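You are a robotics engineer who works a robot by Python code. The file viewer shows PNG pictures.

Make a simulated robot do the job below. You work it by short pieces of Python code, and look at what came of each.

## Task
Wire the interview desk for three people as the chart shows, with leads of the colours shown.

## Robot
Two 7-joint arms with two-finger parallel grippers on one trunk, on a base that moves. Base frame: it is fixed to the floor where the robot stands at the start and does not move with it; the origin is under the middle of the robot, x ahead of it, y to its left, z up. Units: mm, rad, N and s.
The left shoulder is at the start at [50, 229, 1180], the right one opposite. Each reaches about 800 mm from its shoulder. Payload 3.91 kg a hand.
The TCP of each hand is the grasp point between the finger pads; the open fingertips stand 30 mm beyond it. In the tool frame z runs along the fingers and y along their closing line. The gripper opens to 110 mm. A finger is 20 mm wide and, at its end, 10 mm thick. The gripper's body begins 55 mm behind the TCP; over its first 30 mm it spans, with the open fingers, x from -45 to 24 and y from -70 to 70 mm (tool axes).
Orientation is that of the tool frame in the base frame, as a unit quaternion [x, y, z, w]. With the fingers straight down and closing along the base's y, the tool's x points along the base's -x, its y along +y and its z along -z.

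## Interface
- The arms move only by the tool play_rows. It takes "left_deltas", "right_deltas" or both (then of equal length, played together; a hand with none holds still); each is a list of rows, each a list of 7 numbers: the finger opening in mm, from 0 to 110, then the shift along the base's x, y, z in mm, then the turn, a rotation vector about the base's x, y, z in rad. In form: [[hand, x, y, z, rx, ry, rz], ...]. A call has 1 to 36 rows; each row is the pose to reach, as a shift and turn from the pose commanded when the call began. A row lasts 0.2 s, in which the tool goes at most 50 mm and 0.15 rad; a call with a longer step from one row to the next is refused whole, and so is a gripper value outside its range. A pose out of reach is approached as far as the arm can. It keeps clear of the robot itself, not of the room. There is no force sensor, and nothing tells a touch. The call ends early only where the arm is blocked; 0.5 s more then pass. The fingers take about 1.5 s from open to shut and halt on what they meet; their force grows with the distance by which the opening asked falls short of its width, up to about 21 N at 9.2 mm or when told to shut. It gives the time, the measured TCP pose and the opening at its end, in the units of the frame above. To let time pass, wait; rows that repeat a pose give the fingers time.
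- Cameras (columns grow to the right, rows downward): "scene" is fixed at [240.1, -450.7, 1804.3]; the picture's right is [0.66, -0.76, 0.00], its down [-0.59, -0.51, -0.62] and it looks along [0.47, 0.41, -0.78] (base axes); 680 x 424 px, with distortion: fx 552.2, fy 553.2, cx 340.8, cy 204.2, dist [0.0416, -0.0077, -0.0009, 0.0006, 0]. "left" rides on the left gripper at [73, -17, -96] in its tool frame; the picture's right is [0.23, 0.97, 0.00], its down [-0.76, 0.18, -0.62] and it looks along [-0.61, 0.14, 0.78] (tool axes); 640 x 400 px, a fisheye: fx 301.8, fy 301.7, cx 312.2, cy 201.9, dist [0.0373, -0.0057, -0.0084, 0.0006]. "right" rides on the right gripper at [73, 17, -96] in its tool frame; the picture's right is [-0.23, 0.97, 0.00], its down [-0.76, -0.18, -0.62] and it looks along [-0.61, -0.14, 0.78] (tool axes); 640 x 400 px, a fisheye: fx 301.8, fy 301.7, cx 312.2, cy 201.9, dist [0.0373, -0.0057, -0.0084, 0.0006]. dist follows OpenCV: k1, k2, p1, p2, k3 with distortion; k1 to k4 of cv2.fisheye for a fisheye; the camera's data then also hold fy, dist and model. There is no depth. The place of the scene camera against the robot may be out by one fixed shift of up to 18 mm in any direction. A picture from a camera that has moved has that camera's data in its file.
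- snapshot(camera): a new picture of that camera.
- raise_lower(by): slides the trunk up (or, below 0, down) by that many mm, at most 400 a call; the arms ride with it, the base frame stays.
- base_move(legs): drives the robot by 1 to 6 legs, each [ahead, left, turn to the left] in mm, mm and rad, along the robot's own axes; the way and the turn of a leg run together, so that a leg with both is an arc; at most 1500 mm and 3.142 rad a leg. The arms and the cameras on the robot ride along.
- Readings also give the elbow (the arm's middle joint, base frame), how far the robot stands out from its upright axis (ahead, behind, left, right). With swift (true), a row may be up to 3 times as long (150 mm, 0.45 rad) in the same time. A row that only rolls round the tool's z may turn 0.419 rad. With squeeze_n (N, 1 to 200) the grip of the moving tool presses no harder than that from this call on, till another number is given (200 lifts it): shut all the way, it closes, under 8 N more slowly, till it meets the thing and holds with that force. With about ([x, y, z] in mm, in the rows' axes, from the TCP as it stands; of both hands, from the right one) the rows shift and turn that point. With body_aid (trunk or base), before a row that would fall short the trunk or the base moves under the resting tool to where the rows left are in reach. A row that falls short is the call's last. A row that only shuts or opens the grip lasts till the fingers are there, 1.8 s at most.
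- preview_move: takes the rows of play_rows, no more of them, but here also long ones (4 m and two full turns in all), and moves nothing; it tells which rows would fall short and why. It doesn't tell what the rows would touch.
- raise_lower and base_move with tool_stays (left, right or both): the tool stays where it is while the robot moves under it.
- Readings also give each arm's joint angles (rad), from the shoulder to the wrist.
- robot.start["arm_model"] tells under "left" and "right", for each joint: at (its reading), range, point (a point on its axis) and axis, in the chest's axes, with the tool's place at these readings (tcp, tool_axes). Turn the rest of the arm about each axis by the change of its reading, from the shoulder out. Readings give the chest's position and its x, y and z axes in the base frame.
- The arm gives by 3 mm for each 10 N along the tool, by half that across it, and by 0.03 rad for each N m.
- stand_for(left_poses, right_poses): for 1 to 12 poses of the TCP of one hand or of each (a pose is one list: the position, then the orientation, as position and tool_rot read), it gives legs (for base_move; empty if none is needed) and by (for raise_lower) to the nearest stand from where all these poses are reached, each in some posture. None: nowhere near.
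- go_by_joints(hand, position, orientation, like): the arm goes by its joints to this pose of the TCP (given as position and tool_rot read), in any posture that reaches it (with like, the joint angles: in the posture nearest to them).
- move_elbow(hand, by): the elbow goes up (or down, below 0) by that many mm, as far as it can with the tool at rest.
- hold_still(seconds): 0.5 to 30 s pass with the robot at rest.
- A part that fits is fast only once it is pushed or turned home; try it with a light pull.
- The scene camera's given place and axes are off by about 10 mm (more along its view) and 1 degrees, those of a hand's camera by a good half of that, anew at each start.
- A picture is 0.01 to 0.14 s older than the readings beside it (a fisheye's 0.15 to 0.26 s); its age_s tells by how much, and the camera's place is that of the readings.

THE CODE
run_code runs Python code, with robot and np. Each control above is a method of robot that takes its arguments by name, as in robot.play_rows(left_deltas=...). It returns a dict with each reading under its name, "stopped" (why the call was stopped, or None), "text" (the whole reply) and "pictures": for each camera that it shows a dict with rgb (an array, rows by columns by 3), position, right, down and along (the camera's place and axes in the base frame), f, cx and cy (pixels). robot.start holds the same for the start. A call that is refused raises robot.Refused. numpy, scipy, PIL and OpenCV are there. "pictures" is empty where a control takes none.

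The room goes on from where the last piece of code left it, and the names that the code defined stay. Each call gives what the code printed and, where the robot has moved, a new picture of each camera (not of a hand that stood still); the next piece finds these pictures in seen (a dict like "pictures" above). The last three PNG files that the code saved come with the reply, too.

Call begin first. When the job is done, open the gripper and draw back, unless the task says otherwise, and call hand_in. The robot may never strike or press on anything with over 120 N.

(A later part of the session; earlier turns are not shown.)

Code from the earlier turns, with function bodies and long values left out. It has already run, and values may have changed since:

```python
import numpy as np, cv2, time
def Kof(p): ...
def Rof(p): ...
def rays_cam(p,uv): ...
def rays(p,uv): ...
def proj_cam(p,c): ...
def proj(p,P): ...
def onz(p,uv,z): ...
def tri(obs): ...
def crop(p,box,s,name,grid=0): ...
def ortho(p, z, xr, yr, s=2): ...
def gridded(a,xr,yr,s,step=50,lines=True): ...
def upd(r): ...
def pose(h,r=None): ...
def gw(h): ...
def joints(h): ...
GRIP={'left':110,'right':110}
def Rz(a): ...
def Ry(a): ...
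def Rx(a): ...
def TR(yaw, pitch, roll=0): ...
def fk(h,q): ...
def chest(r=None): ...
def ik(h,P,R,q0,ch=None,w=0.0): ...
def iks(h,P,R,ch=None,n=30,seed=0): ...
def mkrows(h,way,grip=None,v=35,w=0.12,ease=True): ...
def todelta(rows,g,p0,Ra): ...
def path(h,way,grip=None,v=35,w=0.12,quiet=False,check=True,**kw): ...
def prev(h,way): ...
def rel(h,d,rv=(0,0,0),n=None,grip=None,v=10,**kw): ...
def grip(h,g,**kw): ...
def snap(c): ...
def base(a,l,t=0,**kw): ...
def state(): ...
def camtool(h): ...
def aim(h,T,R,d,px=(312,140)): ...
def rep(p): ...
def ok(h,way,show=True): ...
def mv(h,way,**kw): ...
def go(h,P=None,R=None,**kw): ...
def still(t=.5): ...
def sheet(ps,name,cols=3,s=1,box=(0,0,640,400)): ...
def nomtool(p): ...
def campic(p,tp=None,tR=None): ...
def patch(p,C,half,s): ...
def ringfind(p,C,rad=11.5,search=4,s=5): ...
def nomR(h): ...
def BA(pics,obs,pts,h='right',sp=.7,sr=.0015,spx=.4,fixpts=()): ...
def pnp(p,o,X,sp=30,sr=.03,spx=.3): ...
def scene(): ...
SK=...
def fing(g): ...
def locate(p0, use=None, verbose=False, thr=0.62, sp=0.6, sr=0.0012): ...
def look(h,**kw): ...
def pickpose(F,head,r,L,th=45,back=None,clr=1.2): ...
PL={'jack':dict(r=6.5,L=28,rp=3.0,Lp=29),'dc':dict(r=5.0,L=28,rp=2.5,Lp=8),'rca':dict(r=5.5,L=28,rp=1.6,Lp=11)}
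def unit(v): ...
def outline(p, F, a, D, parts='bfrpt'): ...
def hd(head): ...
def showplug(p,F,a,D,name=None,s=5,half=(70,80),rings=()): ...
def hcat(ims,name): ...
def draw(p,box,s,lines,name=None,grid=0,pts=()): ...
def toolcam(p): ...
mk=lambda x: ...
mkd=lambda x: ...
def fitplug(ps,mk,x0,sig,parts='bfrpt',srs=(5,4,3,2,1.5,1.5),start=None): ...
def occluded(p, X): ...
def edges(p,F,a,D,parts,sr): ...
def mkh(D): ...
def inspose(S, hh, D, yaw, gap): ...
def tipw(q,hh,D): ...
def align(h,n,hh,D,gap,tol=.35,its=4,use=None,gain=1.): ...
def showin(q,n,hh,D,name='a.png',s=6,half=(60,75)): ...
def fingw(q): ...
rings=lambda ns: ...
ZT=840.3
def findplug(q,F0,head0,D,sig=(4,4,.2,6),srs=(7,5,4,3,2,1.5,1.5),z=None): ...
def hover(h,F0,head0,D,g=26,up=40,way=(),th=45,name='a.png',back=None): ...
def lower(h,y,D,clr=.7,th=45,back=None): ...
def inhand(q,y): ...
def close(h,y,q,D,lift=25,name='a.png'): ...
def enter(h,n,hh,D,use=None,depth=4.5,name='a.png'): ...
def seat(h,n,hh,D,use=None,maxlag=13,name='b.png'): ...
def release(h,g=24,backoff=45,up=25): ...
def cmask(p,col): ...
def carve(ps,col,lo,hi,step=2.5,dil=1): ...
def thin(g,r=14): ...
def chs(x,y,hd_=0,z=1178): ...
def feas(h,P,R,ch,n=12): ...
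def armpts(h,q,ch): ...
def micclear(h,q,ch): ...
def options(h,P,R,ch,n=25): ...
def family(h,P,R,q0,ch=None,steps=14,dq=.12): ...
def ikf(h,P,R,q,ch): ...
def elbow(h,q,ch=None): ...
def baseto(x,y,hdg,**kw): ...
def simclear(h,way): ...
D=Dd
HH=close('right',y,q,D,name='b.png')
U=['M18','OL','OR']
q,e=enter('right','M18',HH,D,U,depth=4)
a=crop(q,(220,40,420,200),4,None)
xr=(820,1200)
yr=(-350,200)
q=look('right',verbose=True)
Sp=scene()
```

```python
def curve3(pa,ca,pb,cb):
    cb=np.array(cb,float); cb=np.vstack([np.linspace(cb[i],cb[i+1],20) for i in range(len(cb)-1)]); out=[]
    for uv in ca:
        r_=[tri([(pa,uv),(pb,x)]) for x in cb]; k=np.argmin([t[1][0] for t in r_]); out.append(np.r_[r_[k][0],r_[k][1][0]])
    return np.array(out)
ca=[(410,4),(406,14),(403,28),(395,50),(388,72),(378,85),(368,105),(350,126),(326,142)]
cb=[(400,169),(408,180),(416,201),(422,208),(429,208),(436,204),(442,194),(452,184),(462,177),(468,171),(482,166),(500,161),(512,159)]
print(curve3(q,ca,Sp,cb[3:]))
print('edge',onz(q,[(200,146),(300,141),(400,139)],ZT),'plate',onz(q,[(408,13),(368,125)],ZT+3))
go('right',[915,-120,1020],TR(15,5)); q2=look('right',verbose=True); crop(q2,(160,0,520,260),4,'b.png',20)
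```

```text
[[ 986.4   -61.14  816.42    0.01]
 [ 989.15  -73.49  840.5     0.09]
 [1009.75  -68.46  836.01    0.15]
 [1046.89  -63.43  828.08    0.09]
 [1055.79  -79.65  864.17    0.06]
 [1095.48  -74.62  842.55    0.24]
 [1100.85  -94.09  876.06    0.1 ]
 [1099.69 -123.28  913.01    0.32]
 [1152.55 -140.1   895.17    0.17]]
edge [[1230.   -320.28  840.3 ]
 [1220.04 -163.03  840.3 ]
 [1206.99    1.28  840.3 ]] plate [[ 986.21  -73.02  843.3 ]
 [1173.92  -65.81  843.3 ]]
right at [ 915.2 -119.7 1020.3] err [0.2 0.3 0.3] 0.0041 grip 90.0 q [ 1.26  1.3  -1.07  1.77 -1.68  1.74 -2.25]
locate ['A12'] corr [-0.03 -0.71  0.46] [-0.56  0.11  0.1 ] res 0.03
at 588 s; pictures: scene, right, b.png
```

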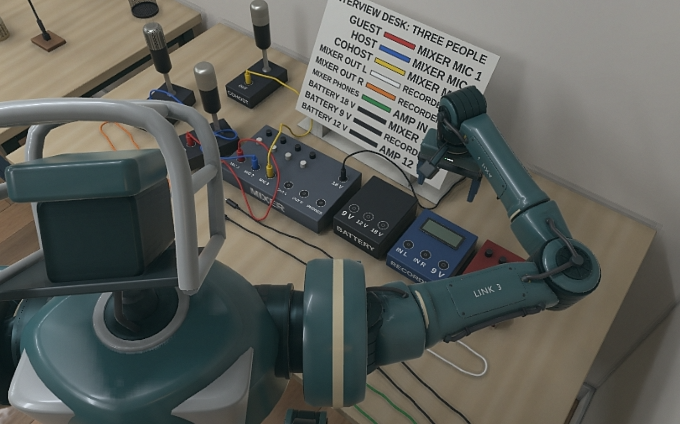

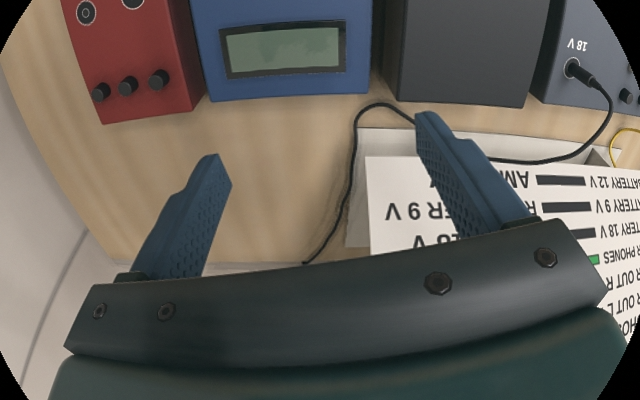

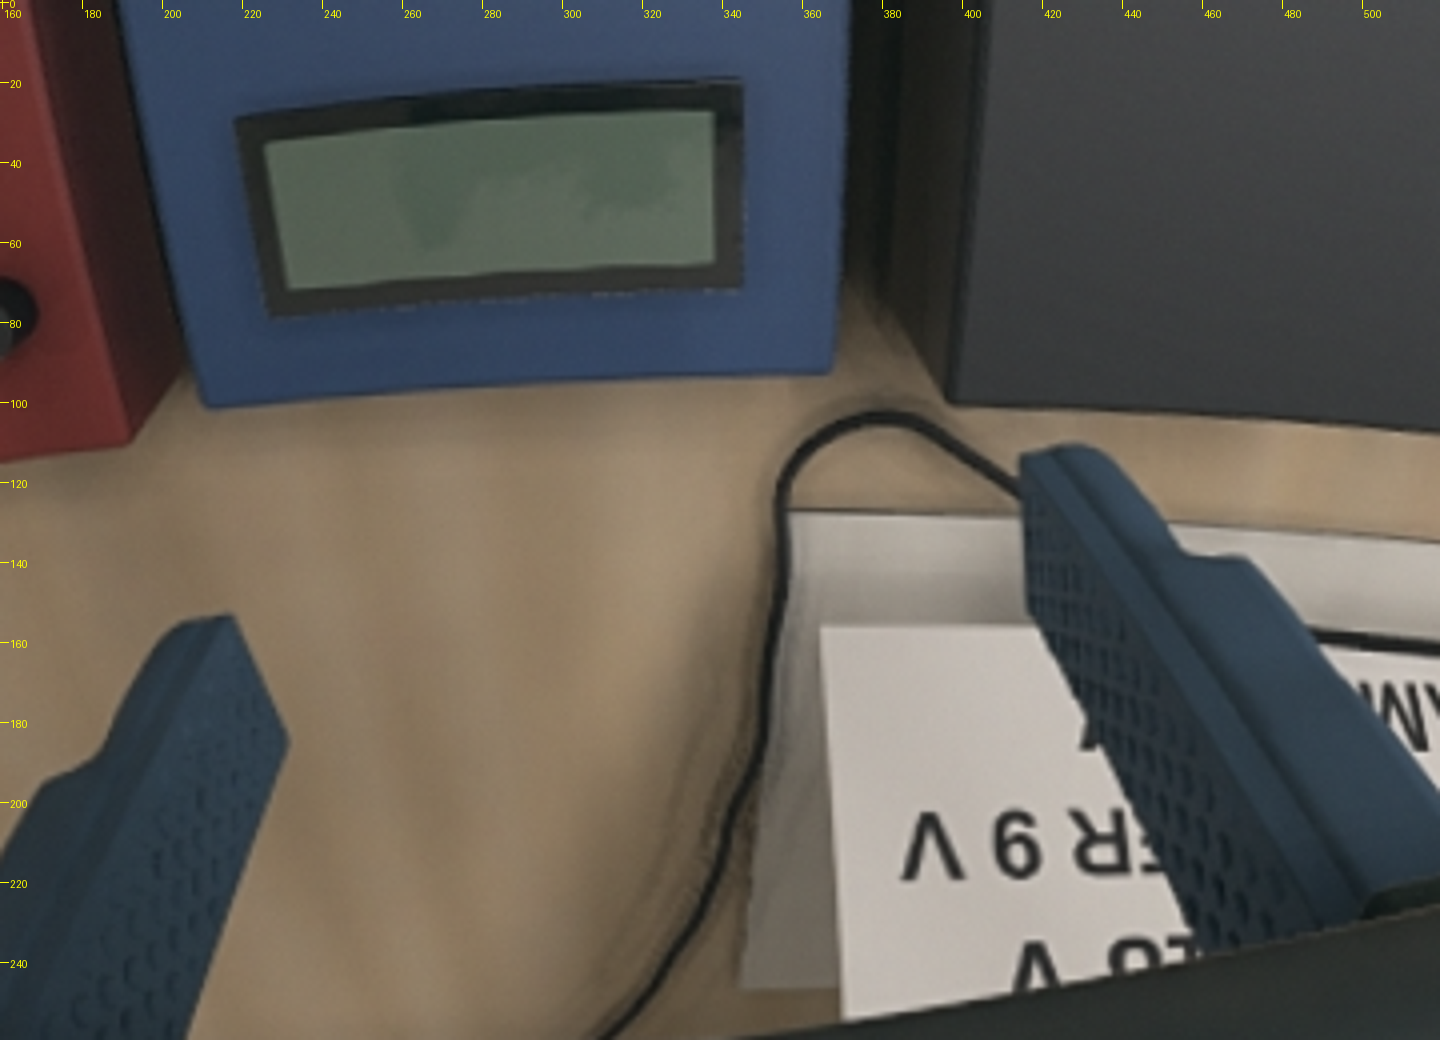

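```python
print(onz(q2,[(355,120),(358,113),(366,106),(355,128),(378,102)],842.3))
R=TR(12,20); C=np.array([968,-73,841.0])   # lowest finger corner
P=C-R@[10,0,30]; print(P,ok('right',[(P+[0,0,45],R),(P,R)]))
grip('right',26); go('right',P+[-8,0,45],R,v=15); go('right',P+[0,0,10],R,v=8)
q=look('right'); 
def fingw(q):
    g=q['gw']/2+.3; L=[]
    for s in(1,-1):
        L.append(([q['tp']+q['tR']@np.array(v)-[0,0,10] for v in [(10,s*g,30),(-10,s*g,30),(-10,s*(g+10),30),(10,s*(g+10),30),(10,s*g,30)]],'yellow'))
    return L
draw(q,(200,40,440,260),4,fingw(q),'b.png',20)
```

```text
[[978.47 -76.67 842.3 ]
 [970.62 -74.6  842.3 ]
 [962.63 -67.73 842.3 ]
 [987.5  -75.65 842.3 ]
 [957.59 -56.67 842.3 ]]
[967.16 -73.18 872.61] True
right at [959.9 -73.1 917. ] err [ 0.74  0.08 -0.61] 0.0064 grip 25.5 q [ 1.08  1.2  -1.17  1.71 -2.05  1.35 -2.1 ]
right at [966.4 -73.4 883.2] err [-0.76 -0.22  0.59] 0.0071 grip 25.5 q [ 1.02  1.17 -1.2   1.66 -2.1   1.26 -2.1 ]
at 594 s; pictures: scene, right, b.png
```

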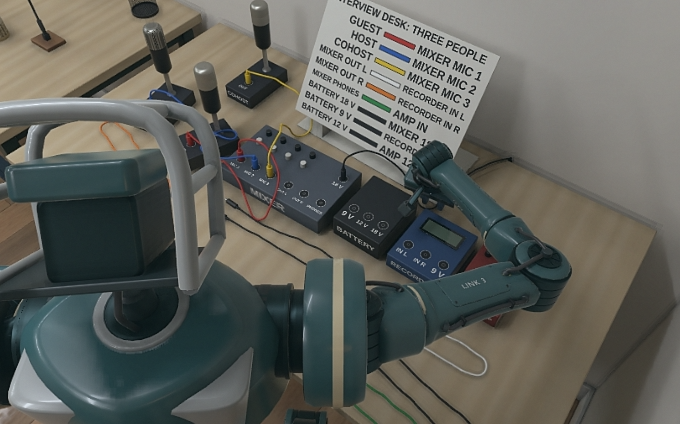

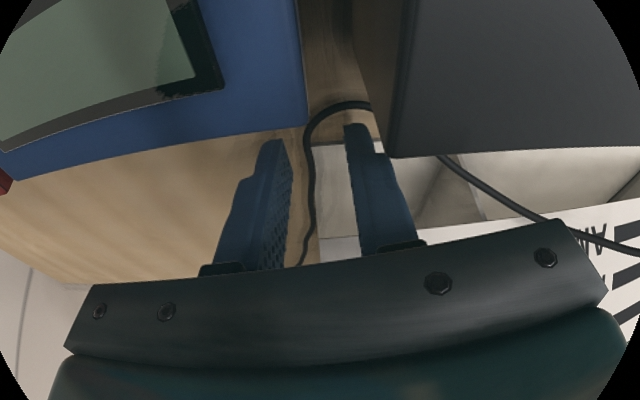

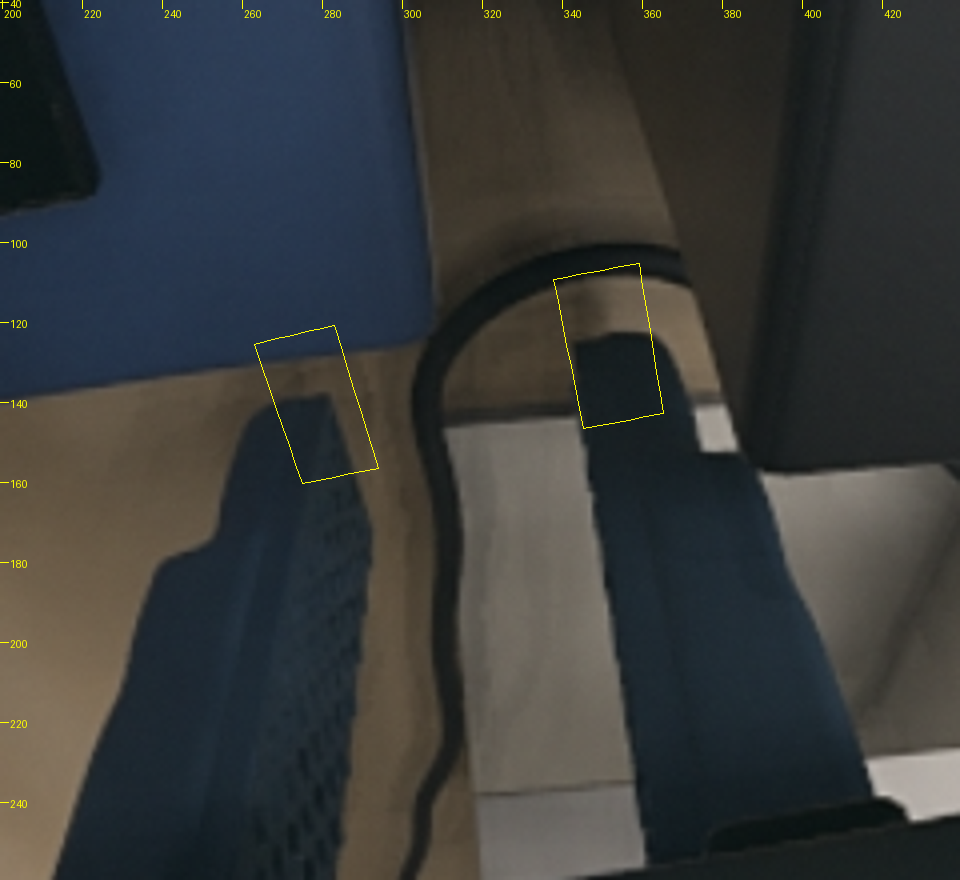

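```python
rel('right',[5,-3,0]); rel('right',[0,0,-10.5],v=3); still(); print(pose('right')[0]); print(grip('right',0)); still(); qa=look('right')
go('right',[975,-115,925],TR(5,22),v=8); qb=look('right'); print(gw('right'))
hcat([crop(x,(200,40,440,280),3.5,None,20) for x in(qa,qb)],'b.png')
```

```text
[971.4 -74.9 872.8]
2.9
right at [ 975.7 -116.   923.9] err [ 0.7 -1.  -1.1] 0.0097 grip 2.9 q [ 1.05  1.29 -1.15  1.72 -2.05  1.33 -2.05]
2.9
at 603 s; pictures: scene, right, b.png
```

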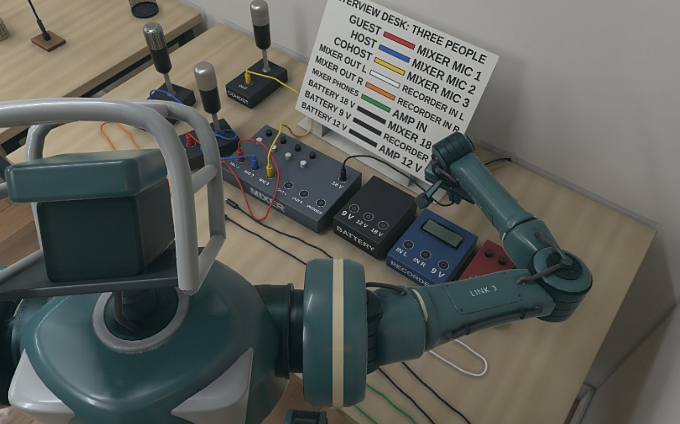

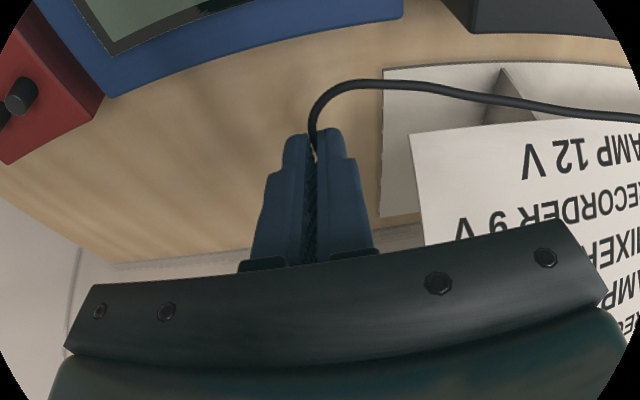

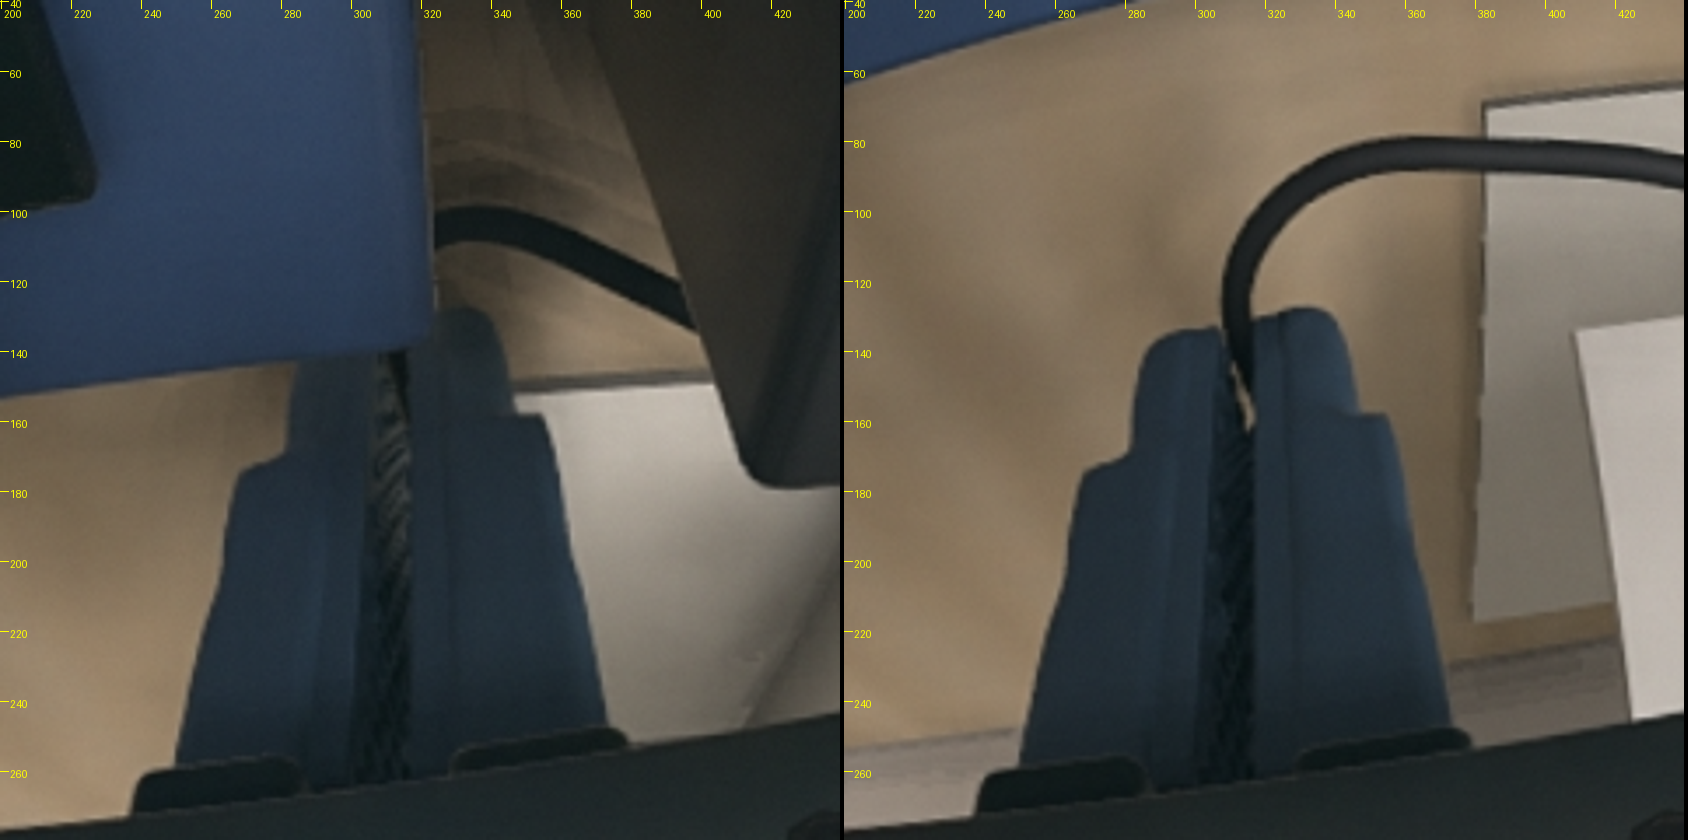

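```python
go('right',[975,-115,1005],TR(-5,38),v=8,w=.04); still(); S1=scene(); qa=look('right')
go('right',[945,-100,1070],TR(-10,45),v=8,w=.04); still(); S2=scene(); qb=look('right'); print(gw('right'))
hcat([crop(x,(330,80,600,260),3.5,None,20) for x in(S1,S2)],'b.png')
```

```text
right at [ 974.1 -114.9 1005.1] err [-0.9  0.1  0.1] 0.008 grip 2.9 q [ 1.13  1.31 -1.1   1.93 -2.31  1.53 -1.76]
right at [ 945.7 -100.9 1071. ] err [ 0.7 -0.9  1. ] 0.0063 grip 3.0 q [ 1.24  1.24 -1.06  2.05 -2.38  1.8  -1.66]
3.0
at 611 s; pictures: scene, right, b.png
```

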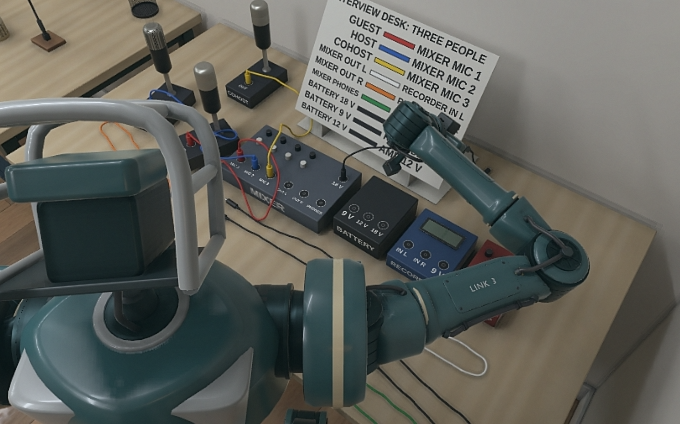

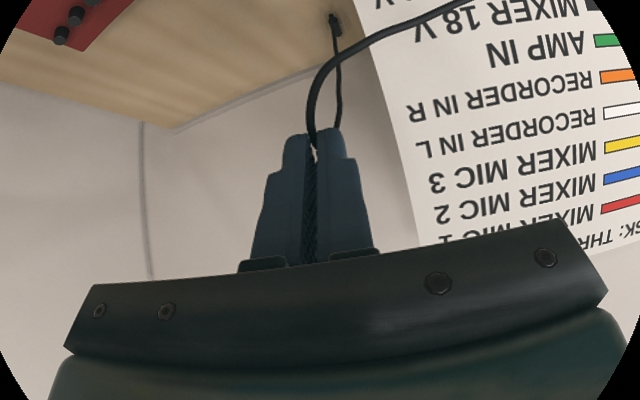

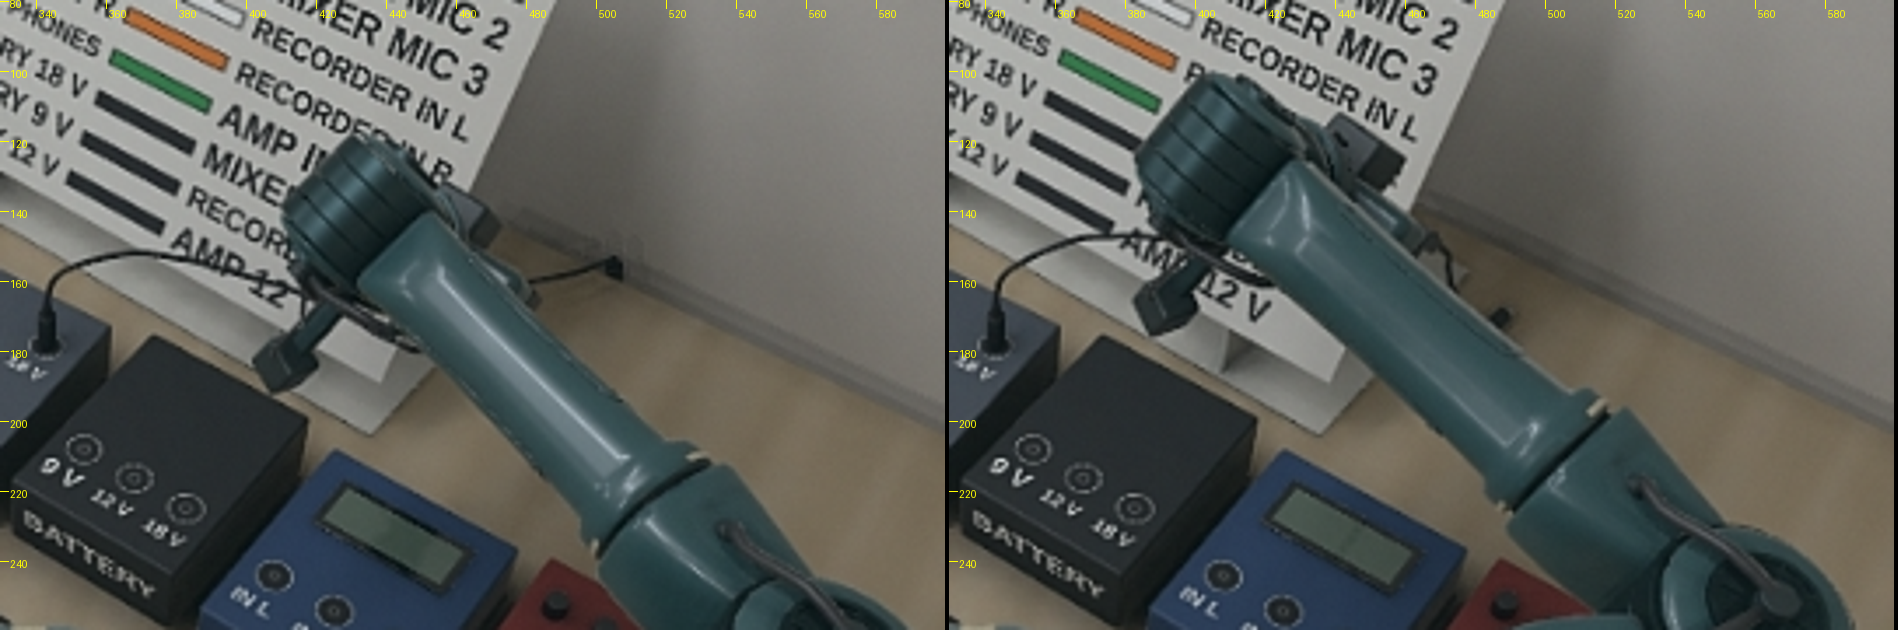

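```python
way=[([900,-105,1085],TR(-35,15)),([900,-105,1060],TR(-65,-5))]
mv('right',way,v=8,w=.05); still(); S1=scene()
go('right',[925,-95,970],TR(-68,-5),v=8,w=.05); still(); S2=scene(); state()
hcat([crop(x,(380,100,660,300),3.4,None,20) for x in(S1,S2)],'b.png')
```

```text
right at [ 898.5 -104.3 1059.7] err [-1.5  0.7 -0.3] 0.0077 grip 3.0 q [ 1.45  1.27 -1.18  1.72 -1.51  1.79 -0.84]
right at [926.2 -94.9 968.7] err [ 1.2  0.1 -1.3] 0.0049 grip 3.0 q [ 1.28  1.23 -1.24  1.61 -1.59  1.57 -0.87]
left [ 312.4  385.8 1170.8] z [ 0.2   0.17 -0.97] g 99.8 q [ 2.23  1.5  -1.53  2.21 -1.27  1.89 -2.38] elb [14.7, 373.7, 1198.9]
right [926.  -94.8 969.1] z [-0.04  0.08 -1.  ] g 3.0 q [ 1.28  1.23 -1.24  1.61 -1.59  1.57 -0.87] elb [772.7, -365.1, 1144.4]
base [308.2, -87.9, 0.721] chest [309.1, -88.2, 1172.8] [521.0, 295.0, 599.0, 576.0] [-393.0, 110.0]
at 622 s; pictures: scene, right, b.png
```

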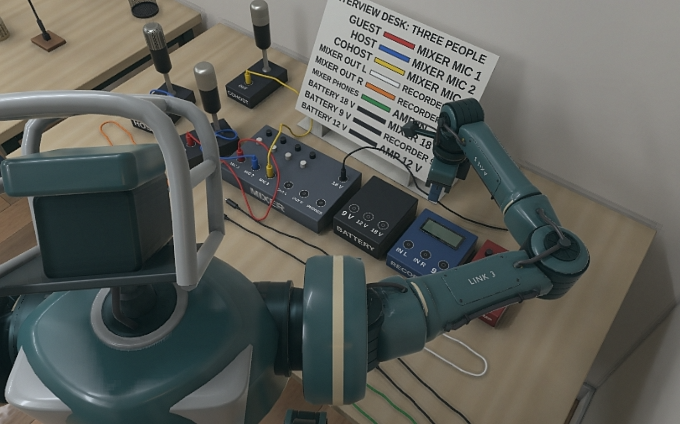

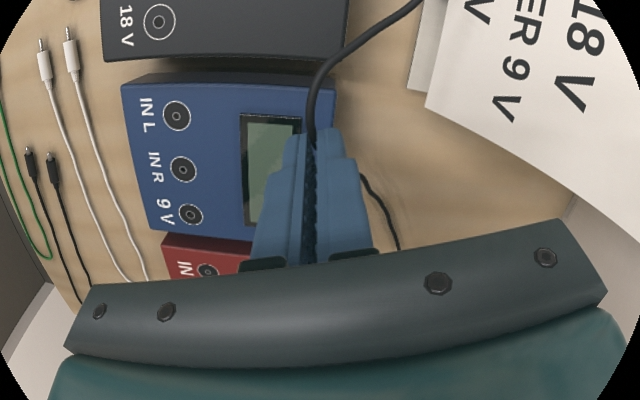

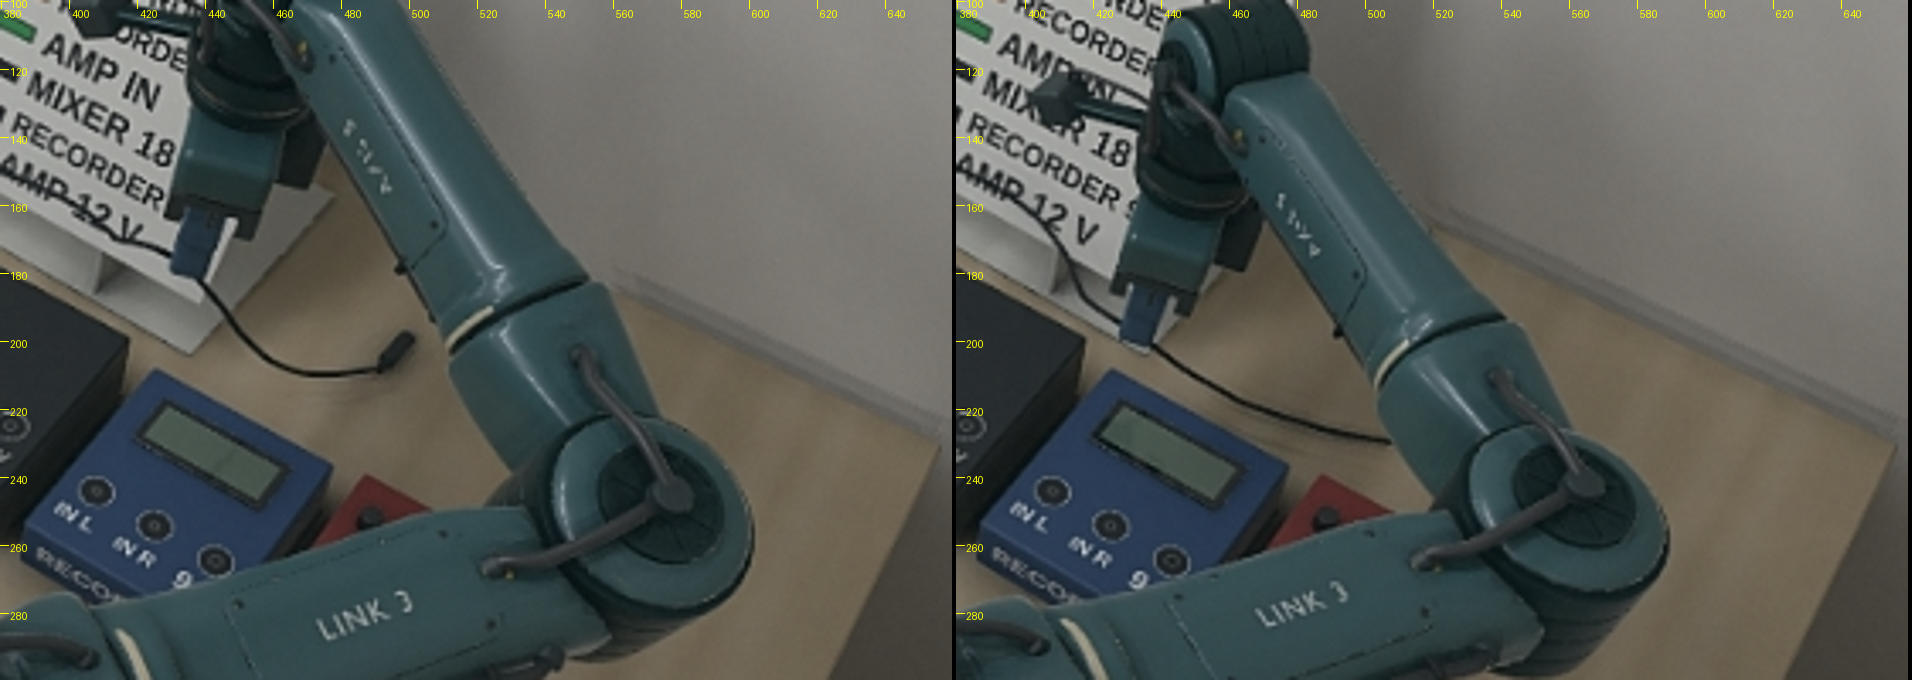

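```python
go('right',[922,-92,922],TR(-82,-5),v=8,w=.05); grip('right',30); still(1)
go('right',[900,-110,1040],v=15); grip('right',90)
go('right',[930,-260,1080],TR(-60,-10)); q=look('right',verbose=True)
xr=(880,1240);yr=(-520,0)
gridded(ortho(q,ZT+5.5,xr,yr,2.5),xr,yr,2.5,50,False).save('b.png')
```

```text
right at [922.2 -93.1 921.9] err [ 0.2 -1.1 -0.1] 0.0043 grip 3.0 q [ 1.19  1.23 -1.27  1.63 -1.65  1.44 -0.62]
right at [ 900.3 -110.4 1042. ] err [ 0.3 -0.4  2. ] 0.0 grip 30.0 q [ 1.36  1.31 -1.14  1.75 -1.54  1.73 -0.56]
right at [ 928.4 -259.9 1079.6] err [-1.6  0.1 -0.4] 0.0058 grip 89.8 q [ 1.34  1.6  -1.06  1.56 -1.39  1.82 -1.37]
locate ['A12', 'AI'] corr [-1.04 -0.48  0.26] [-0.34  0.52  0.06] res 0.0315
at 633 s; pictures: scene, right, b.png
```

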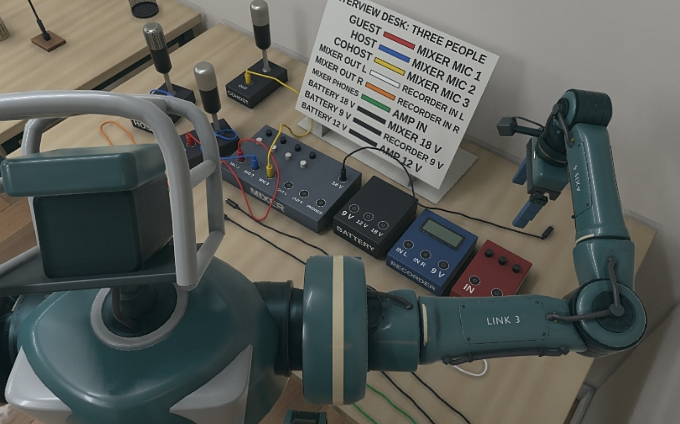

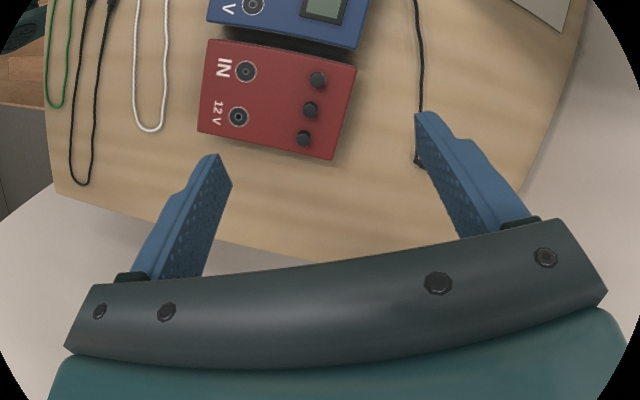

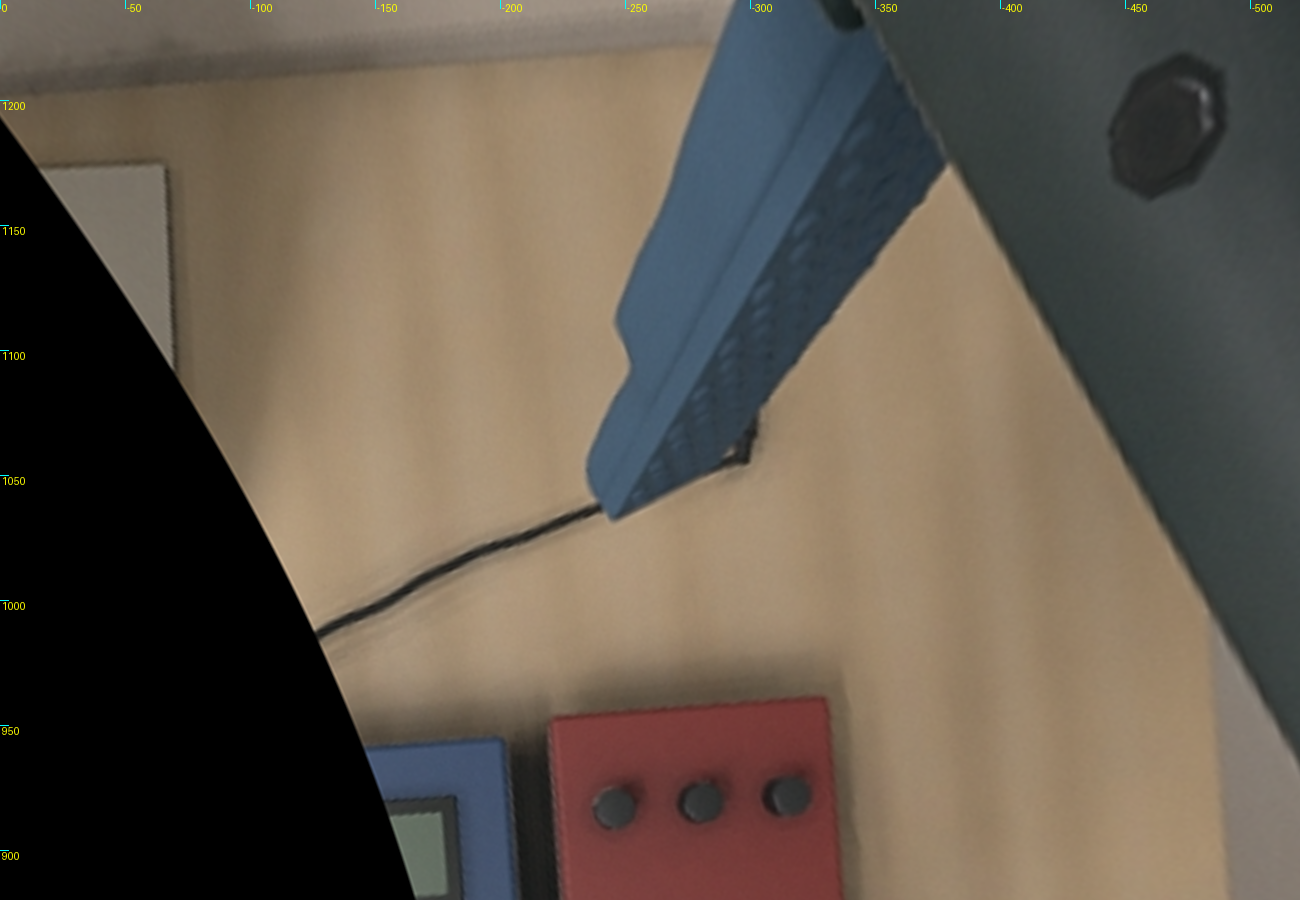

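```python
go('right',[880,-200,1130],TR(-45,-10))
baseto(190,130,0); state()
D=PL['rca']; D.update(r=5.6,L=28.3,rp=1.6,Lp=13)
y,q=hover('right',[703,-64],97,D,g=24,way=[([680,-130,1030],TR(-83,-40))],up=45)
xr=(630,760);yr=(-140,-20)
gridded(ortho(q,ZT+5.5,xr,yr,7),xr,yr,7,10,False).save('b.png')
```

```text
right at [ 879.6 -199.2 1130.5] err [-0.4  0.8  0.5] 0.0063 grip 89.8 q [ 1.42  1.49 -0.94  1.72 -1.32  2.   -1.31]
base None [191.5, 127.9, 0.009] [416.0, 295.0, 599.0, 591.0]
left [ 503.5  484.8 1170.6] z [ 0.26 -0.   -0.97] g 99.8 q [ 2.23  1.5  -1.53  2.21 -1.27  1.89 -2.38] elb [272.1, 665.5, 1200.1]
right [ 546.5 -329.5 1130.4] z [-0.01  0.17 -0.99] g 89.8 q [ 1.42  1.49 -0.94  1.72 -1.32  2.   -1.31] elb [285.1, -406.8, 1179.7]
base [191.4, 128.2, 0.009] chest [189.9, 130.9, 1172.8] [416.0, 295.0, 599.0, 591.0] [-393.0, 110.0]
right at [708.1 -97.9 913.7] err [ 0.84  0.78 -0.58] 0.0032 grip 24.2 q [ 1.01  0.83 -1.06  1.26 -1.17  1.39 -1.44]
plug [701.02 -62.83 845.92  98.44] 0.35 ['B12', 'B18', 'RL']
at 645 s; pictures: scene, right, left, a.png, b.png
```

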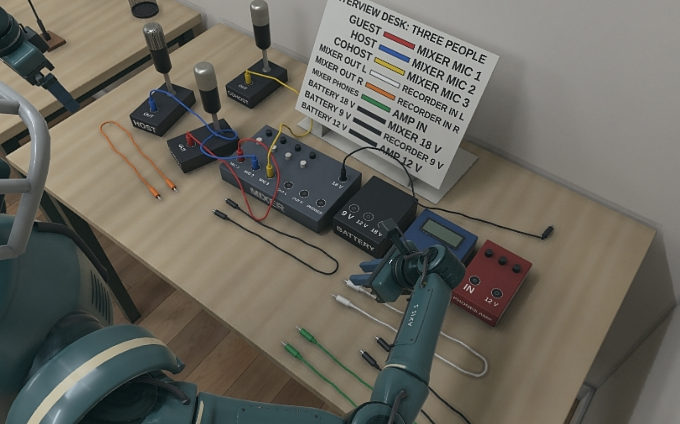

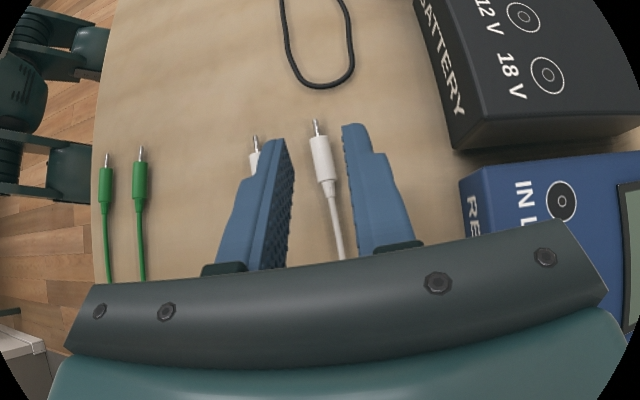

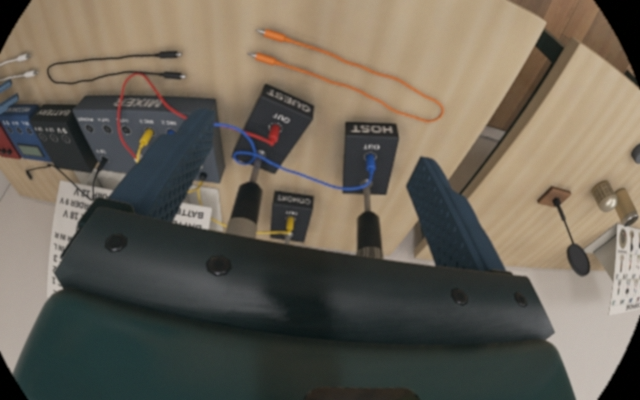

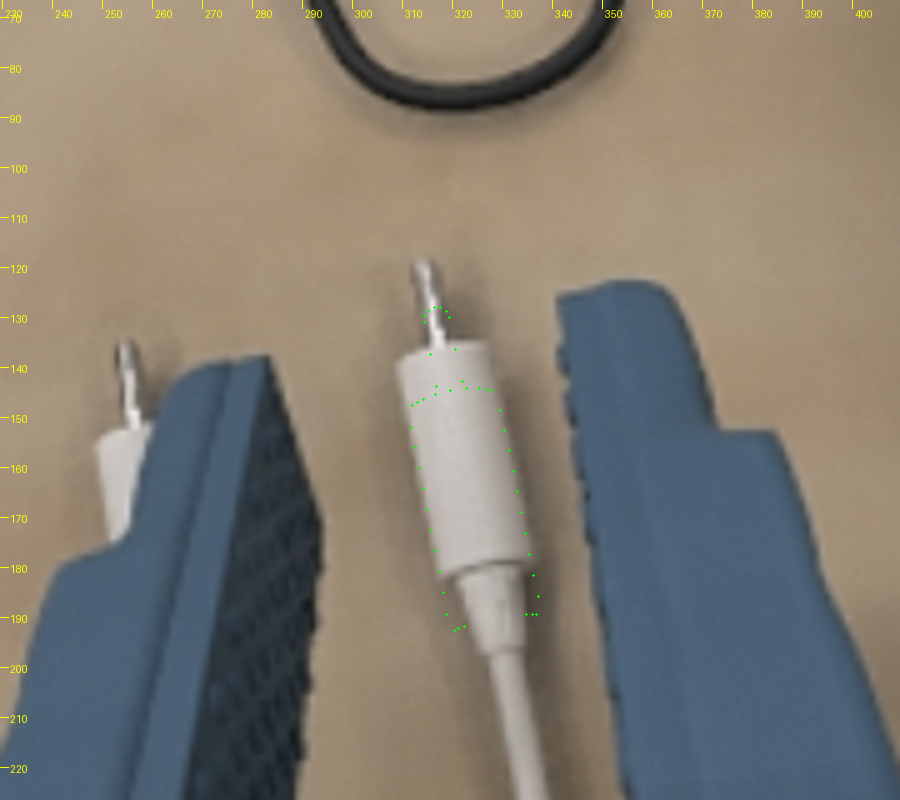

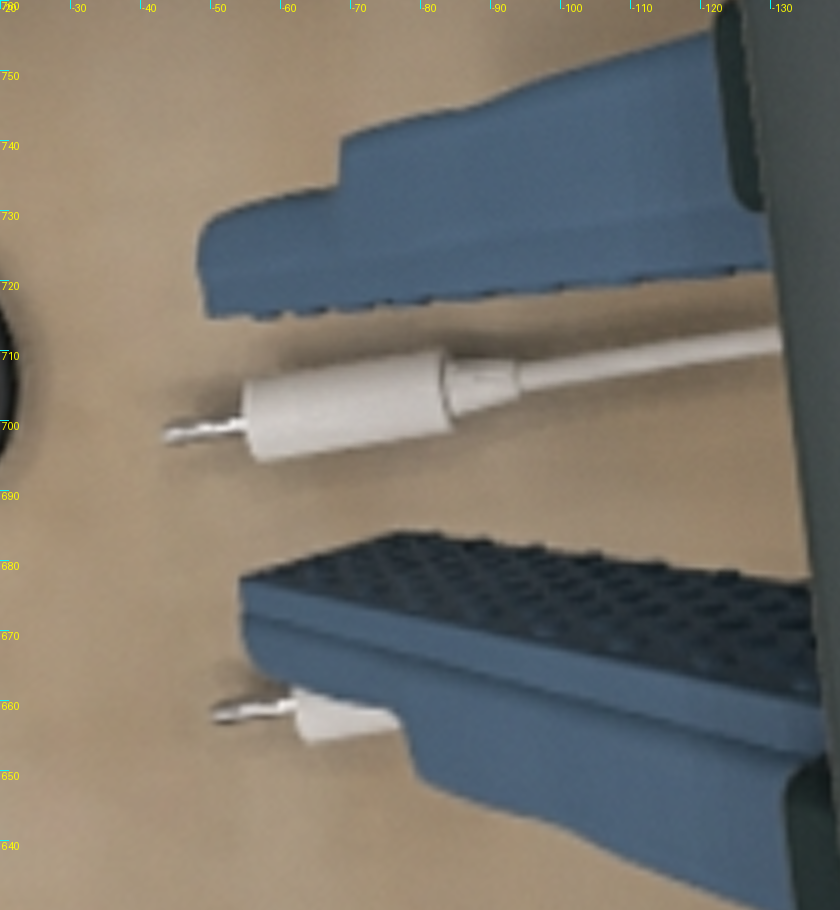

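```python
lib11=r'''
def escore(p,F,a,D):
    u,nn,w=edges(p,F,a,D,'bfr',1.0); tag=outline(p,F,a,D,'bfr')[2]; U=proj(p,outline(p,F,a,D,'bfr')[0]); d=np.abs(((U-u)*nn).sum(1))
    w=w*np.exp(-(d/.7)**2); return w[tag=='b'].mean()+w[tag=='f'].mean()+.6*w[tag=='r'].mean()
_findplug=findplug
def findwide(q,F0,head0,D):
    best=None; a=hd(head0); n=np.array([-a[1],a[0],0])
    for s in(0,-6,6,-12,12):
        for t in(0,-5,5):
            y,e=_findplug(q,np.r_[F0[0],F0[1],0]+a*s+n*t,head0,D,srs=(6,4,2.5,1.5)); sc=escore(q,y[:3],hd(y[3]),D)
            if best is None or sc>best[0]: best=(sc,y,e)
    return best[1],(best[2],round(best[0],2))
def hover(h,F0,head0,D,g=26,up=40,way=(),th=45,name='a.png',back=None):
    P,R=pickpose(F0,head0,D['r'],D['L'],th,back,clr=.7)
    if abs(GRIP[h]-g)>1: grip(h,g)
    mv(h,list(way)+[(P+[0,0,up],R)],v=28,w=.11)
    q=look(h); y,e=findwide(q,F0,head0,D); print('plug',y,e,list(q['rings']))
    if name: showplug(q,y[:3],hd(y[3]),D,name,half=(90,80),s=4)
    return y,q
'''
open('lib11.py','w').write(lib11); exec(lib11)
y,e=findwide(q,[703,-64],97,D); print(y,e)
y,q=lower('right',y,D)
x,e=fitplug([q],mk,[*y,5.5,28,2.75,10],[1,1,.01,2,.5,1,.01,.01],'bfr',srs=(2,1.5,1.5)); print(x,e)
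HH=close('right',y,q,D,name='b.png')
```

```text
[699.7  -56.41 845.86  99.54] (0.27, np.float64(2.09))
lower [701.67 -56.94 845.9   99.82] 0.35 d [ 0.6  -0.44 -9.63] [-0.17  0.01  0.1 ]
lower [700.31 -56.34 845.89  99.6 ] 0.41 d [-0.33  0.63 -0.28] [-0.18  0.   -0.11]
[700.63 -56.6  845.89  99.22   5.97  27.88   2.75  10.  ] 0.09
grip 10.4 10.4 h0 [-5.78 -0.1  27.76 44.83  0.2 ] hh [-5.92 -0.24 27.61 44.83  0.06] 0.58
at 652 s; pictures: scene, right, b.png
```

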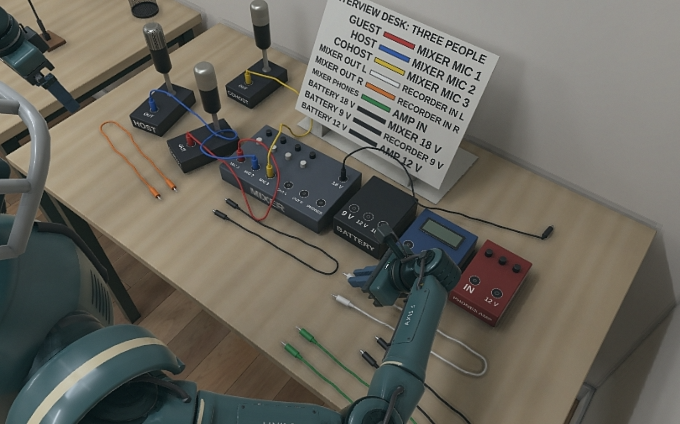

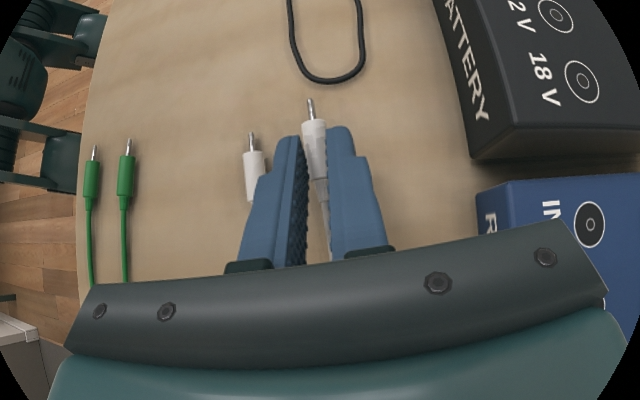

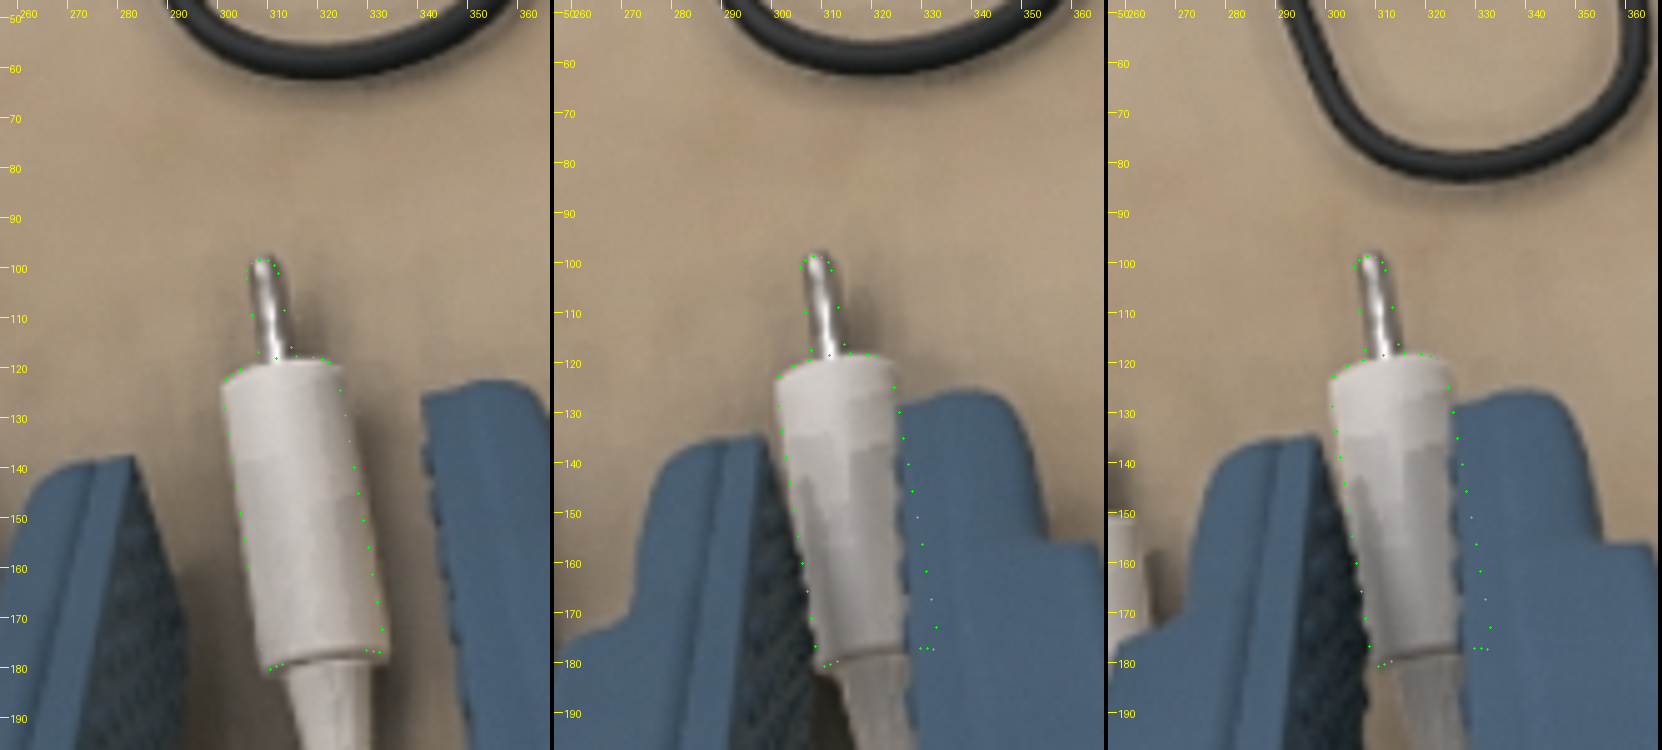

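```python
D['Lp']=13.7
P,R=inspose(SK['RL'],HH,D,5,22); print(P)
mv('right',[([700,-110,970],TR(-60,-15)),([730,-110,975],TR(-5,40)),(P,R)],v=20,w=.09)
U=['RL','RR','R9','B18','B12','AI']
q,e=enter('right','RL',HH,D,U,depth=4)
if e[2]<-2.2 and np.linalg.norm(e[:2])<1.3: seat('right','RL',HH,D,U)
```

```text
[ 806.76 -108.4   956.06]
right at [ 806.3 -108.5  955.7] err [-0.46 -0.1  -0.36] 0.0038 grip 10.4 q [ 1.32  0.87 -1.47  1.67 -2.35  0.94 -2.2 ]
align RL err [  0.13   0.14 -13.21] tilt [0.03 0.17] ['RL', 'RR', 'R9', 'B18', 'B12', 'AI']
align RL err [ 0.11  0.51 -0.17] tilt [0.04 0.17] ['RL', 'RR', 'R9', 'B18', 'B12', 'AI']
align RL err [ 0.06  0.58 -6.79] tilt [0.04 0.16] ['RL', 'RR', 'R9', 'B18', 'B12', 'AI']
align RL err [-0.19 -0.44  0.66] tilt [0.03 0.17] ['RL', 'RR', 'R9', 'B18', 'B12', 'AI']
align RL err [-0.01  0.09 -0.39] tilt [0.06 0.18] ['RL', 'RR', 'R9', 'B18', 'B12', 'AI']
entered [ 0.66 -0.69 -3.31] [0.42 0.02] ['RL', 'RR', 'R9', 'B18', 'B12', 'AI']
seat cmd -10.0 [ 0.76 -0.66 -7.77] [0.57 0.  ] ['RL', 'RR', 'R9', 'B18', 'B12', 'AI']
seat cmd -16.0 [ 0.66 -0.68 -9.72] [ 1.14 -0.07] ['RR', 'R9', 'B18', 'AI']
seat cmd -21.5 [  0.97  -0.61 -14.21] [ 1.14 -0.1 ] ['RR', 'R9']
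seat cmd -23.5 [  0.93  -0.48 -14.2 ] [ 1.16 -0.02] ['RR', 'R9']
done True after light pull [  0.73  -0.44 -14.15] ['RR', 'R9', 'B18']
at 673 s; pictures: scene, right, a.png, b.png
```

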